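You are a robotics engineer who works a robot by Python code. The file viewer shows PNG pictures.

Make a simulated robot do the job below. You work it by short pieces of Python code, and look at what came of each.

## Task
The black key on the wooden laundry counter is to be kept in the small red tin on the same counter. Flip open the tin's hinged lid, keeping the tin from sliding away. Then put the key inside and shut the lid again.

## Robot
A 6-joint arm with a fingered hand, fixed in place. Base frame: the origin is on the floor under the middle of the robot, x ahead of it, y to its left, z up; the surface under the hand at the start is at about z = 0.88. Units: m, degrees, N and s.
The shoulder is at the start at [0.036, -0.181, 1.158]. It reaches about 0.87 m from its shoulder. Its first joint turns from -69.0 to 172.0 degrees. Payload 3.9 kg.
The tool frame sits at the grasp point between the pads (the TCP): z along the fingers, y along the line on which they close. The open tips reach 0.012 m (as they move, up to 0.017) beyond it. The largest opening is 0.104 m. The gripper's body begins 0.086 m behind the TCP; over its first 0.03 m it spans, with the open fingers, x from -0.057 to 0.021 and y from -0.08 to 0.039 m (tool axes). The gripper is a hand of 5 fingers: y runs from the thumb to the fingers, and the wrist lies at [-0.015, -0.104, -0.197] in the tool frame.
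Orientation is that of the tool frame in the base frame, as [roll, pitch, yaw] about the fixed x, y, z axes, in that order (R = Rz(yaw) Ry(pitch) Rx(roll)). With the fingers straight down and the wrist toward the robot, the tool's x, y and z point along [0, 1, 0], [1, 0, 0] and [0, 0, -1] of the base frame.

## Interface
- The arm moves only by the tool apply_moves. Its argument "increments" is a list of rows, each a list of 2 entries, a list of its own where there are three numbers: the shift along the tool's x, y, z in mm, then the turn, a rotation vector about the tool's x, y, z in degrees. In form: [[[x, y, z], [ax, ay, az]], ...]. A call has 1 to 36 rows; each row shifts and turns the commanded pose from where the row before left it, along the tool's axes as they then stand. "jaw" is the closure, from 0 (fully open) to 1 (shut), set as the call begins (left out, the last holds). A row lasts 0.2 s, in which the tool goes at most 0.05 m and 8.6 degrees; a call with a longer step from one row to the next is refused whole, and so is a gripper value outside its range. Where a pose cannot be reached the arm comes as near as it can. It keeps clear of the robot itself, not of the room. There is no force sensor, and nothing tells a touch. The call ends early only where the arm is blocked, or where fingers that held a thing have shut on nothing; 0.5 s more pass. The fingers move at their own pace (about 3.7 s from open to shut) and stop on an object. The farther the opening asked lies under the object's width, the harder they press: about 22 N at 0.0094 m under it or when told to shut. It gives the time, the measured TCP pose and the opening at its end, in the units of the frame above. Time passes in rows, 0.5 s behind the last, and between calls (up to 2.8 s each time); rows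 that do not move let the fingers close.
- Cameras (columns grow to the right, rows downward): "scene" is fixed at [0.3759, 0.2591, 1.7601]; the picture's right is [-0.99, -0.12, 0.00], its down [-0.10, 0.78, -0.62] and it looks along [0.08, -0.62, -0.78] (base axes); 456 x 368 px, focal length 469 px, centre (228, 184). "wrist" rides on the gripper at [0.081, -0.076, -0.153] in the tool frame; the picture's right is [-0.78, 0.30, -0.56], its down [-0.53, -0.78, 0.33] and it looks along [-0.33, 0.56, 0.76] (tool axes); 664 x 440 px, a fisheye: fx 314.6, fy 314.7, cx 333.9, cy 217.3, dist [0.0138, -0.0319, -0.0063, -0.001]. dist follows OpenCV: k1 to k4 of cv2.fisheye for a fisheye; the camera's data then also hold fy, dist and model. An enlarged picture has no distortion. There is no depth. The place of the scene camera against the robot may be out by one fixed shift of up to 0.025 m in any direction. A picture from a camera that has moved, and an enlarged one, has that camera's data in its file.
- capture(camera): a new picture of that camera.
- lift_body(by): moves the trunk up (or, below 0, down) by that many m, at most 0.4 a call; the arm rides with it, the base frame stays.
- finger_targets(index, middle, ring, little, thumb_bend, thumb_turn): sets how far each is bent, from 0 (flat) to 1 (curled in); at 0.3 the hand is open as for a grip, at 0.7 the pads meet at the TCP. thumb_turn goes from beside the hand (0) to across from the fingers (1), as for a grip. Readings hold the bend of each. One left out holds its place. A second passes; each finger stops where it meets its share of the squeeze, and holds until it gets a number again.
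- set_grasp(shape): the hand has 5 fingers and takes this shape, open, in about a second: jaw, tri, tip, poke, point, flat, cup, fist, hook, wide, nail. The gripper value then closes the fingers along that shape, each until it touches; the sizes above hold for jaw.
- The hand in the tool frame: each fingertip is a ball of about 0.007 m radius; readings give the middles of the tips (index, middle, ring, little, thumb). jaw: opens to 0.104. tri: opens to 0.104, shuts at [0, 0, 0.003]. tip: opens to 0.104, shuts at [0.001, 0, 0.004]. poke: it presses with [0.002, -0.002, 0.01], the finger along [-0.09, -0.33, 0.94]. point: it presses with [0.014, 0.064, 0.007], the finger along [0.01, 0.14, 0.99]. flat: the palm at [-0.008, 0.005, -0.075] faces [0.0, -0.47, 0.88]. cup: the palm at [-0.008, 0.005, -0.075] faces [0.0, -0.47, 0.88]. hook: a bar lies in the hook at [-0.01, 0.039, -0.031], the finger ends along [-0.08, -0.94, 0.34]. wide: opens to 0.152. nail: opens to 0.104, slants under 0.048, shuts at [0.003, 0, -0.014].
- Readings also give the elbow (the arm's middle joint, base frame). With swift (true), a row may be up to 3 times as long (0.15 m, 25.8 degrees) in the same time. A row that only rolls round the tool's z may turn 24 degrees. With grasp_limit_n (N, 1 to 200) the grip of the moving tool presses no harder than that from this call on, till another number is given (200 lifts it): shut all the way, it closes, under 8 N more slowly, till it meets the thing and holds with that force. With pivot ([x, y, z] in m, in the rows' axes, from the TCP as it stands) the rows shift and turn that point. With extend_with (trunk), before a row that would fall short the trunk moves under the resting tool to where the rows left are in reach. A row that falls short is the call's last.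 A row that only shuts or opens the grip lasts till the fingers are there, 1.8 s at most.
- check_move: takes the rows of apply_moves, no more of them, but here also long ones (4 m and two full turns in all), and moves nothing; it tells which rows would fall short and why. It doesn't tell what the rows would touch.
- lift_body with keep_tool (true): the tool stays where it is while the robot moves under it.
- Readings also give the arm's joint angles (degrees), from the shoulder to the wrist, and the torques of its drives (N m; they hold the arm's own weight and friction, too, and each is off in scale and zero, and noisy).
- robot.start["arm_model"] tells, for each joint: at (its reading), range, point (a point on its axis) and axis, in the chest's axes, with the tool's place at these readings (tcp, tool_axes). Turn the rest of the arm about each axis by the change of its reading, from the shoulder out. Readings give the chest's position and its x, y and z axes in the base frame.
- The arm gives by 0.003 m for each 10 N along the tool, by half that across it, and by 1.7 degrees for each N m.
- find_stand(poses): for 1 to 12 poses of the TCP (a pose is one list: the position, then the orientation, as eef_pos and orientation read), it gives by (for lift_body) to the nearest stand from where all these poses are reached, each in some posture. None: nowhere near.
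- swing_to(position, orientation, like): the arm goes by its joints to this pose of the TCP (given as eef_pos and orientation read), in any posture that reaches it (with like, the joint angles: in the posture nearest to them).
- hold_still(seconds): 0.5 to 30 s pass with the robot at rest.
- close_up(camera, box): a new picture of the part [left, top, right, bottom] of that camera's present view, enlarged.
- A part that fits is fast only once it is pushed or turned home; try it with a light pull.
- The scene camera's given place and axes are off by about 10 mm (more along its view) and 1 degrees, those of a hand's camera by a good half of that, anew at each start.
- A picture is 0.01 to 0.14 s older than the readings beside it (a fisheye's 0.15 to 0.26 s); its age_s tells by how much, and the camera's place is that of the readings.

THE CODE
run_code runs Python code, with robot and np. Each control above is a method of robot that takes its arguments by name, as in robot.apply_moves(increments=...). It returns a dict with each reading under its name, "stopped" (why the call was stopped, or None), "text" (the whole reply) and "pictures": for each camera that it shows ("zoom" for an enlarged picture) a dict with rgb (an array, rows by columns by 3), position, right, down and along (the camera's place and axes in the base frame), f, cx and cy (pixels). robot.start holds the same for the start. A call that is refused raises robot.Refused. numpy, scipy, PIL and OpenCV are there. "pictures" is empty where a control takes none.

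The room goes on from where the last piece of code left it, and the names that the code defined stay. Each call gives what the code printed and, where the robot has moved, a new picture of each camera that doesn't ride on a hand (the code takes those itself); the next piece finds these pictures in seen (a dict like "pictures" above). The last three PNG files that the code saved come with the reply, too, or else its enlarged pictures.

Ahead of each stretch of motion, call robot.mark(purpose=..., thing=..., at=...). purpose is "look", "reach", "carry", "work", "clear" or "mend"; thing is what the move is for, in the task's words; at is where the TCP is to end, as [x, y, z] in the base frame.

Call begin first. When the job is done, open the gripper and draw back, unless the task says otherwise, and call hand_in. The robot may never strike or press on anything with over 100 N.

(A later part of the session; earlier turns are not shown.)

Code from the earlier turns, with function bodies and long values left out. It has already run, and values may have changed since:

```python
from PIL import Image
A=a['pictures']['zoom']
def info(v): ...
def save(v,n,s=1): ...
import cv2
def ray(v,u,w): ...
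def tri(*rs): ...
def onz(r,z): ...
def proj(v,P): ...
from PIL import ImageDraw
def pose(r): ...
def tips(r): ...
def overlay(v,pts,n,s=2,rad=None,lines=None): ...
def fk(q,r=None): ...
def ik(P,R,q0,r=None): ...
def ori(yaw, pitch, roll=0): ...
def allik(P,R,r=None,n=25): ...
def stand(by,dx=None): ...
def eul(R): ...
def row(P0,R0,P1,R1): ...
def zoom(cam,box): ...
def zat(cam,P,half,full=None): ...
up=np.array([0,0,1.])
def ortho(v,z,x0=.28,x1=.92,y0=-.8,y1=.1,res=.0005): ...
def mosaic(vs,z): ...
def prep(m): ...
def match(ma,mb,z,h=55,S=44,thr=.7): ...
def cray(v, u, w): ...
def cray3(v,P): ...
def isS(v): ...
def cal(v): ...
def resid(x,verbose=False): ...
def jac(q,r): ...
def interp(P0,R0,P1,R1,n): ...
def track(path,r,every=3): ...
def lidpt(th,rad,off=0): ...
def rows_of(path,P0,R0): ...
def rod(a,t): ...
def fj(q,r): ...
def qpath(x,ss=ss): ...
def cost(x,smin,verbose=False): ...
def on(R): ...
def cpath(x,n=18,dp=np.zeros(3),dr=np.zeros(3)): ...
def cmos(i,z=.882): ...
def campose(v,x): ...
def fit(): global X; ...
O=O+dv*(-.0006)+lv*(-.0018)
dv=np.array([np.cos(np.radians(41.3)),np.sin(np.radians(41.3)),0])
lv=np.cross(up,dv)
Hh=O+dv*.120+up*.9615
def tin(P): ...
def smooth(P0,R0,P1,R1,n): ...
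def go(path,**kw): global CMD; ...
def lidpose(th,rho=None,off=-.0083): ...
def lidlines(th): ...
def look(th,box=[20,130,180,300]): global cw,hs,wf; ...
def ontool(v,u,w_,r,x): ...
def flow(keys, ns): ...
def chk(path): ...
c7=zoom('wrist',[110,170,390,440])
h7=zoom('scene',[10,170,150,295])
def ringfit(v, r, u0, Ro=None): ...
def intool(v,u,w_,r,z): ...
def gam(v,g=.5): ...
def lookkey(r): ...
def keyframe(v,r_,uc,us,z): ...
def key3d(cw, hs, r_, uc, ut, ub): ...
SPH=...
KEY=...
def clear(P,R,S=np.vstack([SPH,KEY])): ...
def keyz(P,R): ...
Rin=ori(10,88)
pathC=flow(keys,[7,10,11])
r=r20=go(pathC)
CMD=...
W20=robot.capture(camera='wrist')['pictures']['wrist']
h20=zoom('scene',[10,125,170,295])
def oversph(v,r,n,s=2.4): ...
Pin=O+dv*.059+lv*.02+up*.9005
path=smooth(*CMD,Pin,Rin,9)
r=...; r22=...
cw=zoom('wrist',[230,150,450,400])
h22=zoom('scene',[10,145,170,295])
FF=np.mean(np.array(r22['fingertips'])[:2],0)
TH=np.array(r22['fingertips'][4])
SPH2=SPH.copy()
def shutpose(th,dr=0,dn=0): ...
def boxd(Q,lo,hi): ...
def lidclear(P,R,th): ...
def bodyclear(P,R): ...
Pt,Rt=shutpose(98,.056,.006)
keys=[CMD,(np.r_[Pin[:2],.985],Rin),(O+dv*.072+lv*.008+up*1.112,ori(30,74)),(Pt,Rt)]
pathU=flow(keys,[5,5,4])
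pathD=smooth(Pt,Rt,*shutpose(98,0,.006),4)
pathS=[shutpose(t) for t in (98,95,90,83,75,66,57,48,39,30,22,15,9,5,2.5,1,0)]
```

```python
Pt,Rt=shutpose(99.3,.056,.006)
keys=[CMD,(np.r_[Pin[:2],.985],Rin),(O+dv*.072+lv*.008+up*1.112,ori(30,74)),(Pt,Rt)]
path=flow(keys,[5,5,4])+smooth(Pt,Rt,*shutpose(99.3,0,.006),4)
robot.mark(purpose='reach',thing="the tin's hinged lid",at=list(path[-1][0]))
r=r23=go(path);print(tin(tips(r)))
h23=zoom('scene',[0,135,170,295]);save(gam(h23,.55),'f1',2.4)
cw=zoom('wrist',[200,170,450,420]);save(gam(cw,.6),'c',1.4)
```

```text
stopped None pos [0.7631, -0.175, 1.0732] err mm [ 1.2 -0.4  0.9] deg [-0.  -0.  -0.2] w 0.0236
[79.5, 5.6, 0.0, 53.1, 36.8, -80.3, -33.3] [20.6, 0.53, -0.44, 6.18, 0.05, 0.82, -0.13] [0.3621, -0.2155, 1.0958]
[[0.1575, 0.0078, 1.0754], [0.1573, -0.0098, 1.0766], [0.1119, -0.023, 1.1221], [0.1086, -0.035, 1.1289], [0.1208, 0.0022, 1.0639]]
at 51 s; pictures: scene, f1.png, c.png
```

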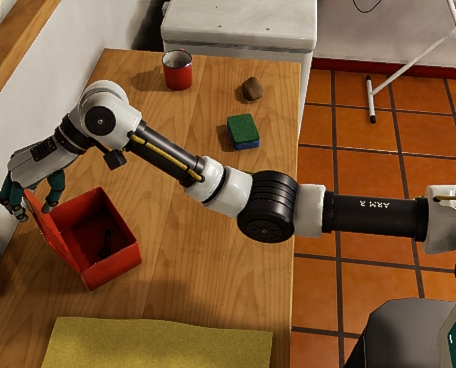

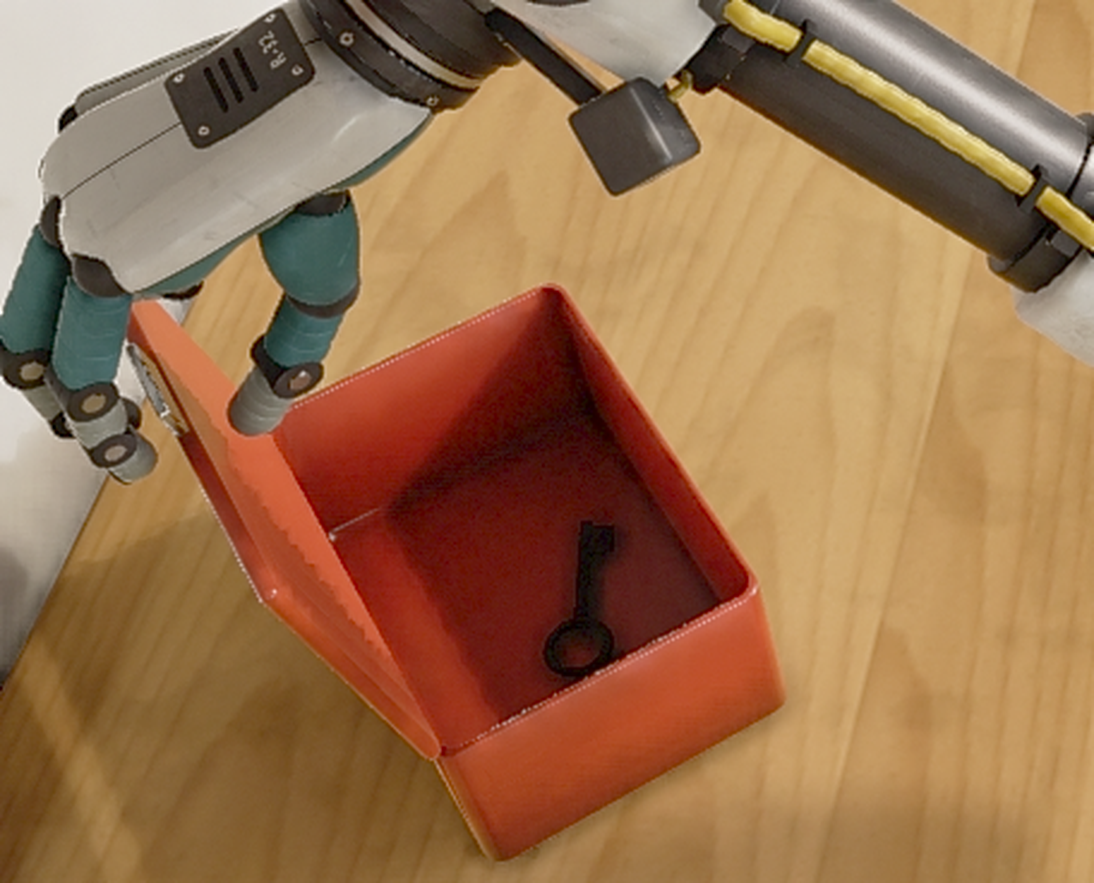

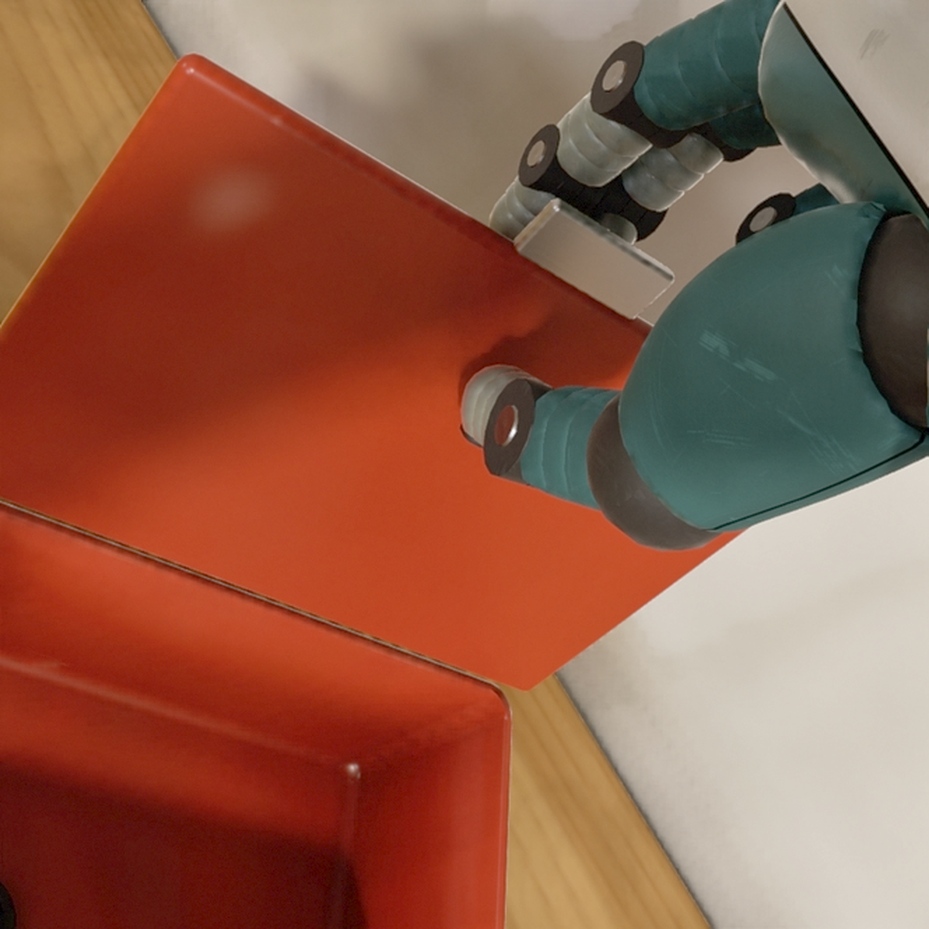

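```python
pathS=[shutpose(t) for t in (99.5,96,90,83,75,66,57,48,39,30,22,15,9,5,2.5,1,0)]
robot.mark(purpose='work',thing="the tin's hinged lid",at=list(pathS[-1][0]))
r=r24=go(pathS);print(tin(tips(r)),r['fingertips'])
A3=zoom('scene',[30,170,170,300]);save(np.hstack([A['rgb'],A3['rgb']]),'a',1.5)
cw=zoom('wrist',[160,170,400,400]);save(gam(cw,.7),'c',1.8)
```

```text
stopped None pos [0.657, -0.2675, 0.9633] err mm [0.8 1.  1. ] deg [-0.  -0.1  0.2] w 0.0236
[35.4, 33.5, 0.0, 90.5, 87.5, -51.8, -44.5] [13.91, 6.93, -0.76, 5.65, 0.23, 0.81, -0.1] [0.1963, -0.364, 0.9369]
[[0.0134, 0.0089, 0.9739], [0.0131, -0.0087, 0.9752], [-0.0482, -0.0228, 0.9944], [-0.054, -0.0349, 0.9991], [-0.0135, 0.0021, 0.9466]] [[0.0082, 0.018, 0.0042], [-0.0094, 0.0191, 0.0034], [-0.0251, -0.0073, -0.0547], [-0.0373, -0.0075, -0.0619], [0.0006, -0.0201, 0.0026]]
at 55 s; pictures: scene, a.png, c.png
```

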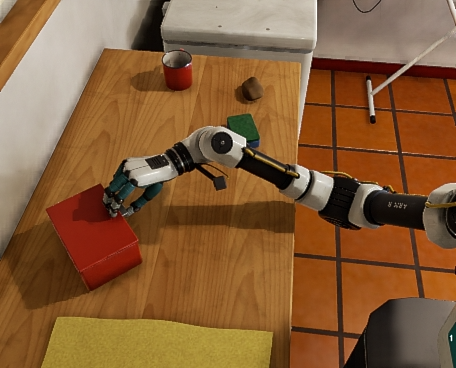

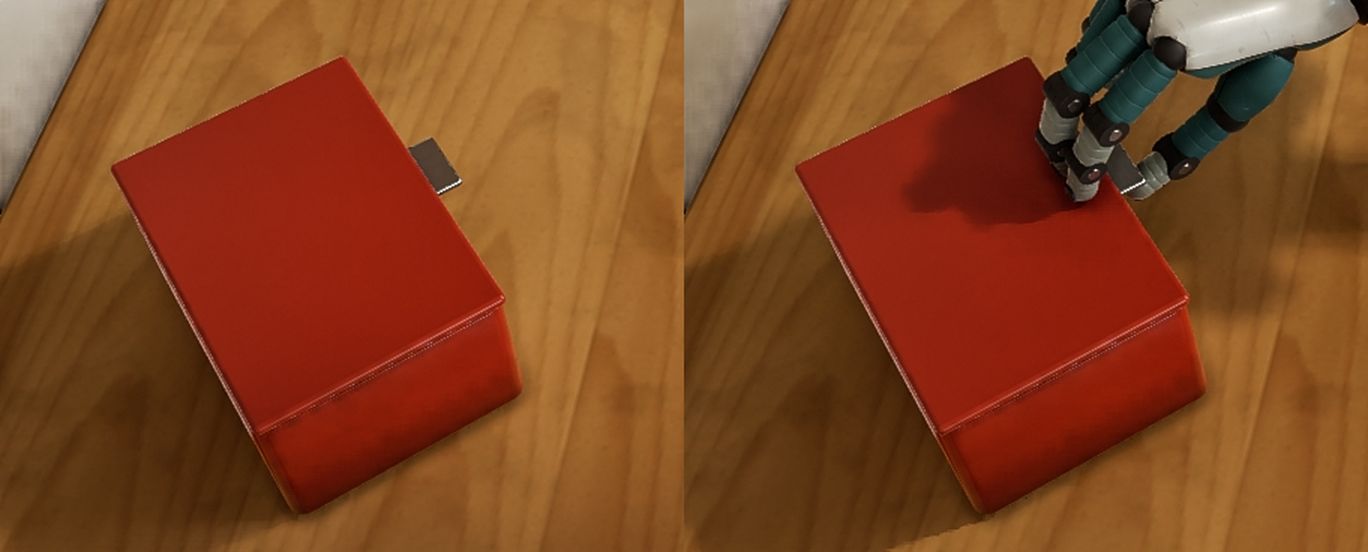

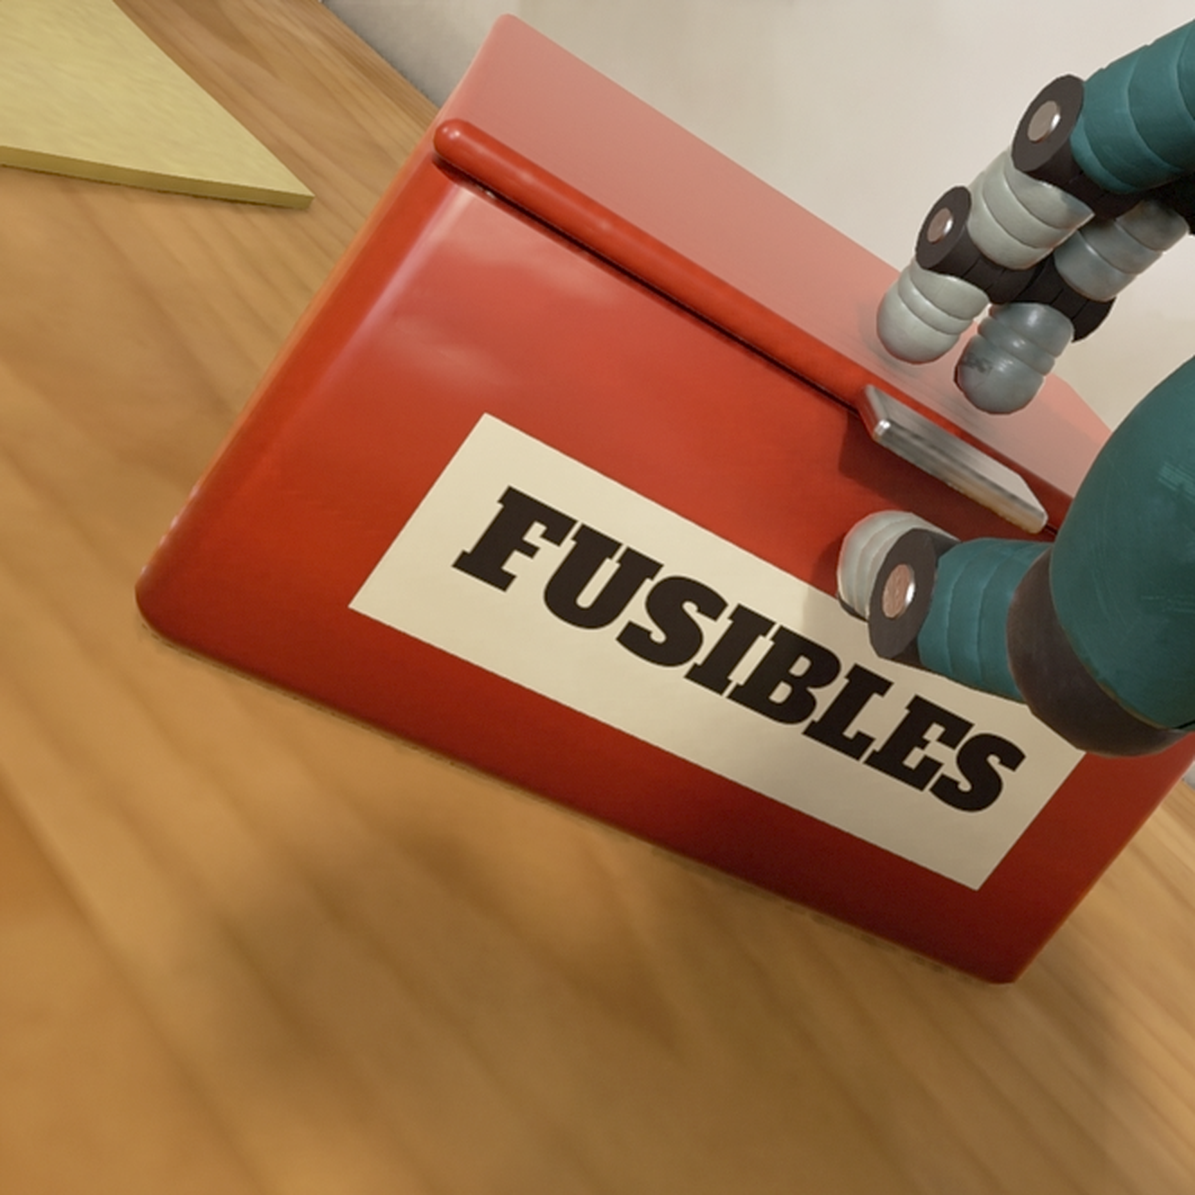

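```python
Pn,Rn=CMD
path=flow([CMD,(Pn-dv*.03+up*.007,Rn),(O-dv*.115+lv*.02+up*1.06,ori(32,50))],[3,7]);chk(path);track(path,r24,5)
robot.mark(purpose='clear',thing="the small red tin",at=list(path[-1][0]))
r=r25=go(path+[path[-1]]*2,jaw=0.0)
A4=zoom('scene',[30,170,170,300]);save(np.hstack([A['rgb'],A4['rgb']]),'a',1.5)
ga=A['rgb'][...,1].astype(np.float32);gb=A4['rgb'][...,1].astype(np.float32)
for nm,(x,y) in {'lid F+':(335,200),'lid B-':(78,110),'tab':(290,110),'foot':(200,335)}.items():
    R_=cv2.matchTemplate(gb[y-26:y+26,x-26:x+26],ga[y-20:y+20,x-20:x+20],cv2.TM_CCOEFF_NORMED);print(nm,np.array(np.unravel_index(R_.argmax(),R_.shape))-6,round(float(R_.max()),2))
save(robot.capture(camera='wrist')['pictures']['wrist'],'w',1.5)
```

```text
rows 10 max step 23.955610402538685 2.406895012256075
every row is in reach
fingertips at the last pose, as now bent (base frame): [[0.57, -0.312, 1.069], [0.579, -0.326, 1.069], [0.538, -0.37, 1.097], [0.54, -0.383, 1.102], [0.548, -0.334, 1.044]]
   4 [ 27.  48.   0. 100.  95. -45. -38.] 0.0 det -0.56 [ 0.149 -0.425  0.961]
   9 [ 18.  72.   0. 115.  91. -32. -11.] 0.0 det -0.15 [ 0.09  -0.496  1.063]
stopped None pos [0.5587, -0.3288, 1.0588] err mm [-1.  -0.9 -1.2] deg [-0.1  0.3 -0.2] w 0.0977
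[19.2, 70.0, 0.0, 115.6, 89.1, -34.4, -11.0] [9.65, 12.18, -0.69, 1.61, -0.45, 1.0, -0.09] [0.0901, -0.491, 1.0567]
lid F+ [0 0] 0.95
lid B- [0 0] 0.97
tab [0 0] 0.73
foot [0 0] 0.99
at 58 s; pictures: scene, a.png, w.png
```

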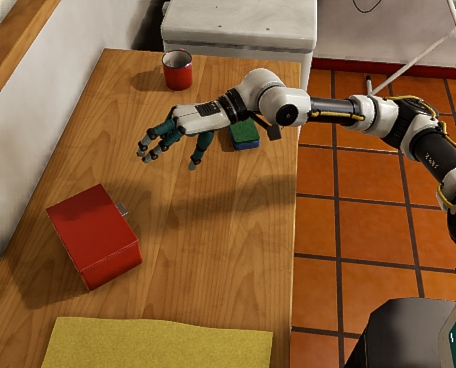

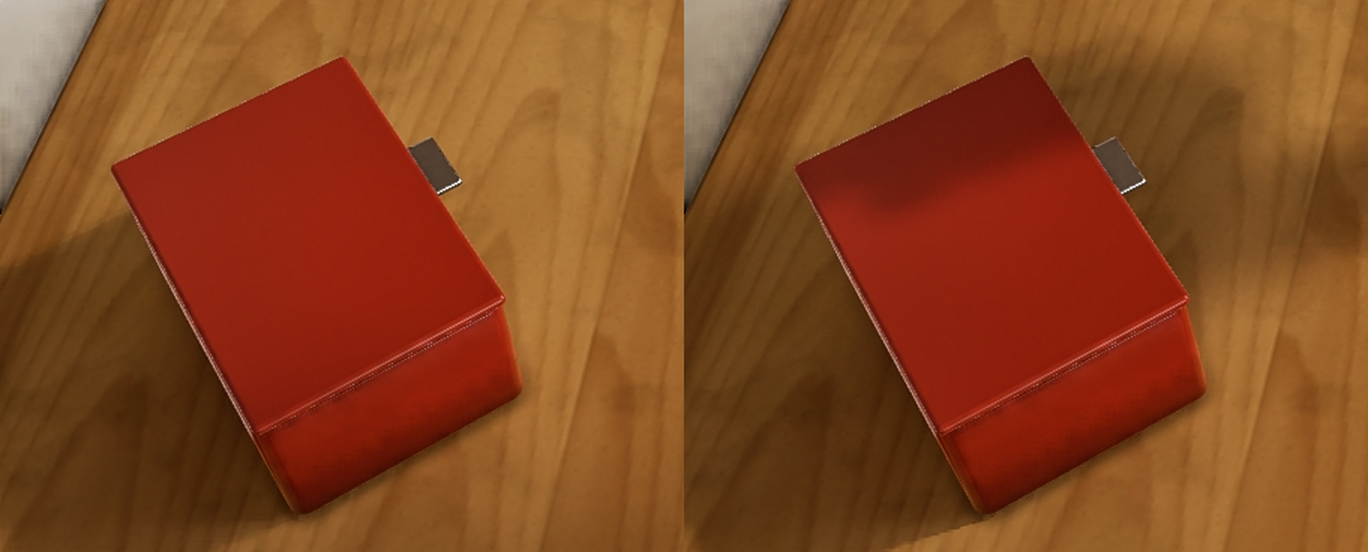

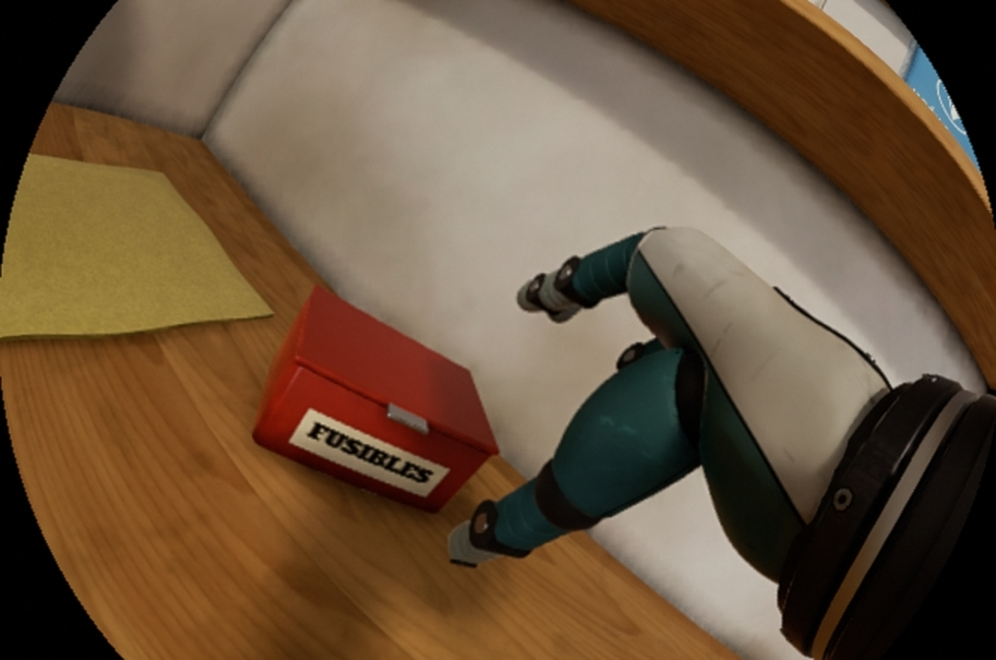

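Request:
hand_in()

```text
Handed in.
```

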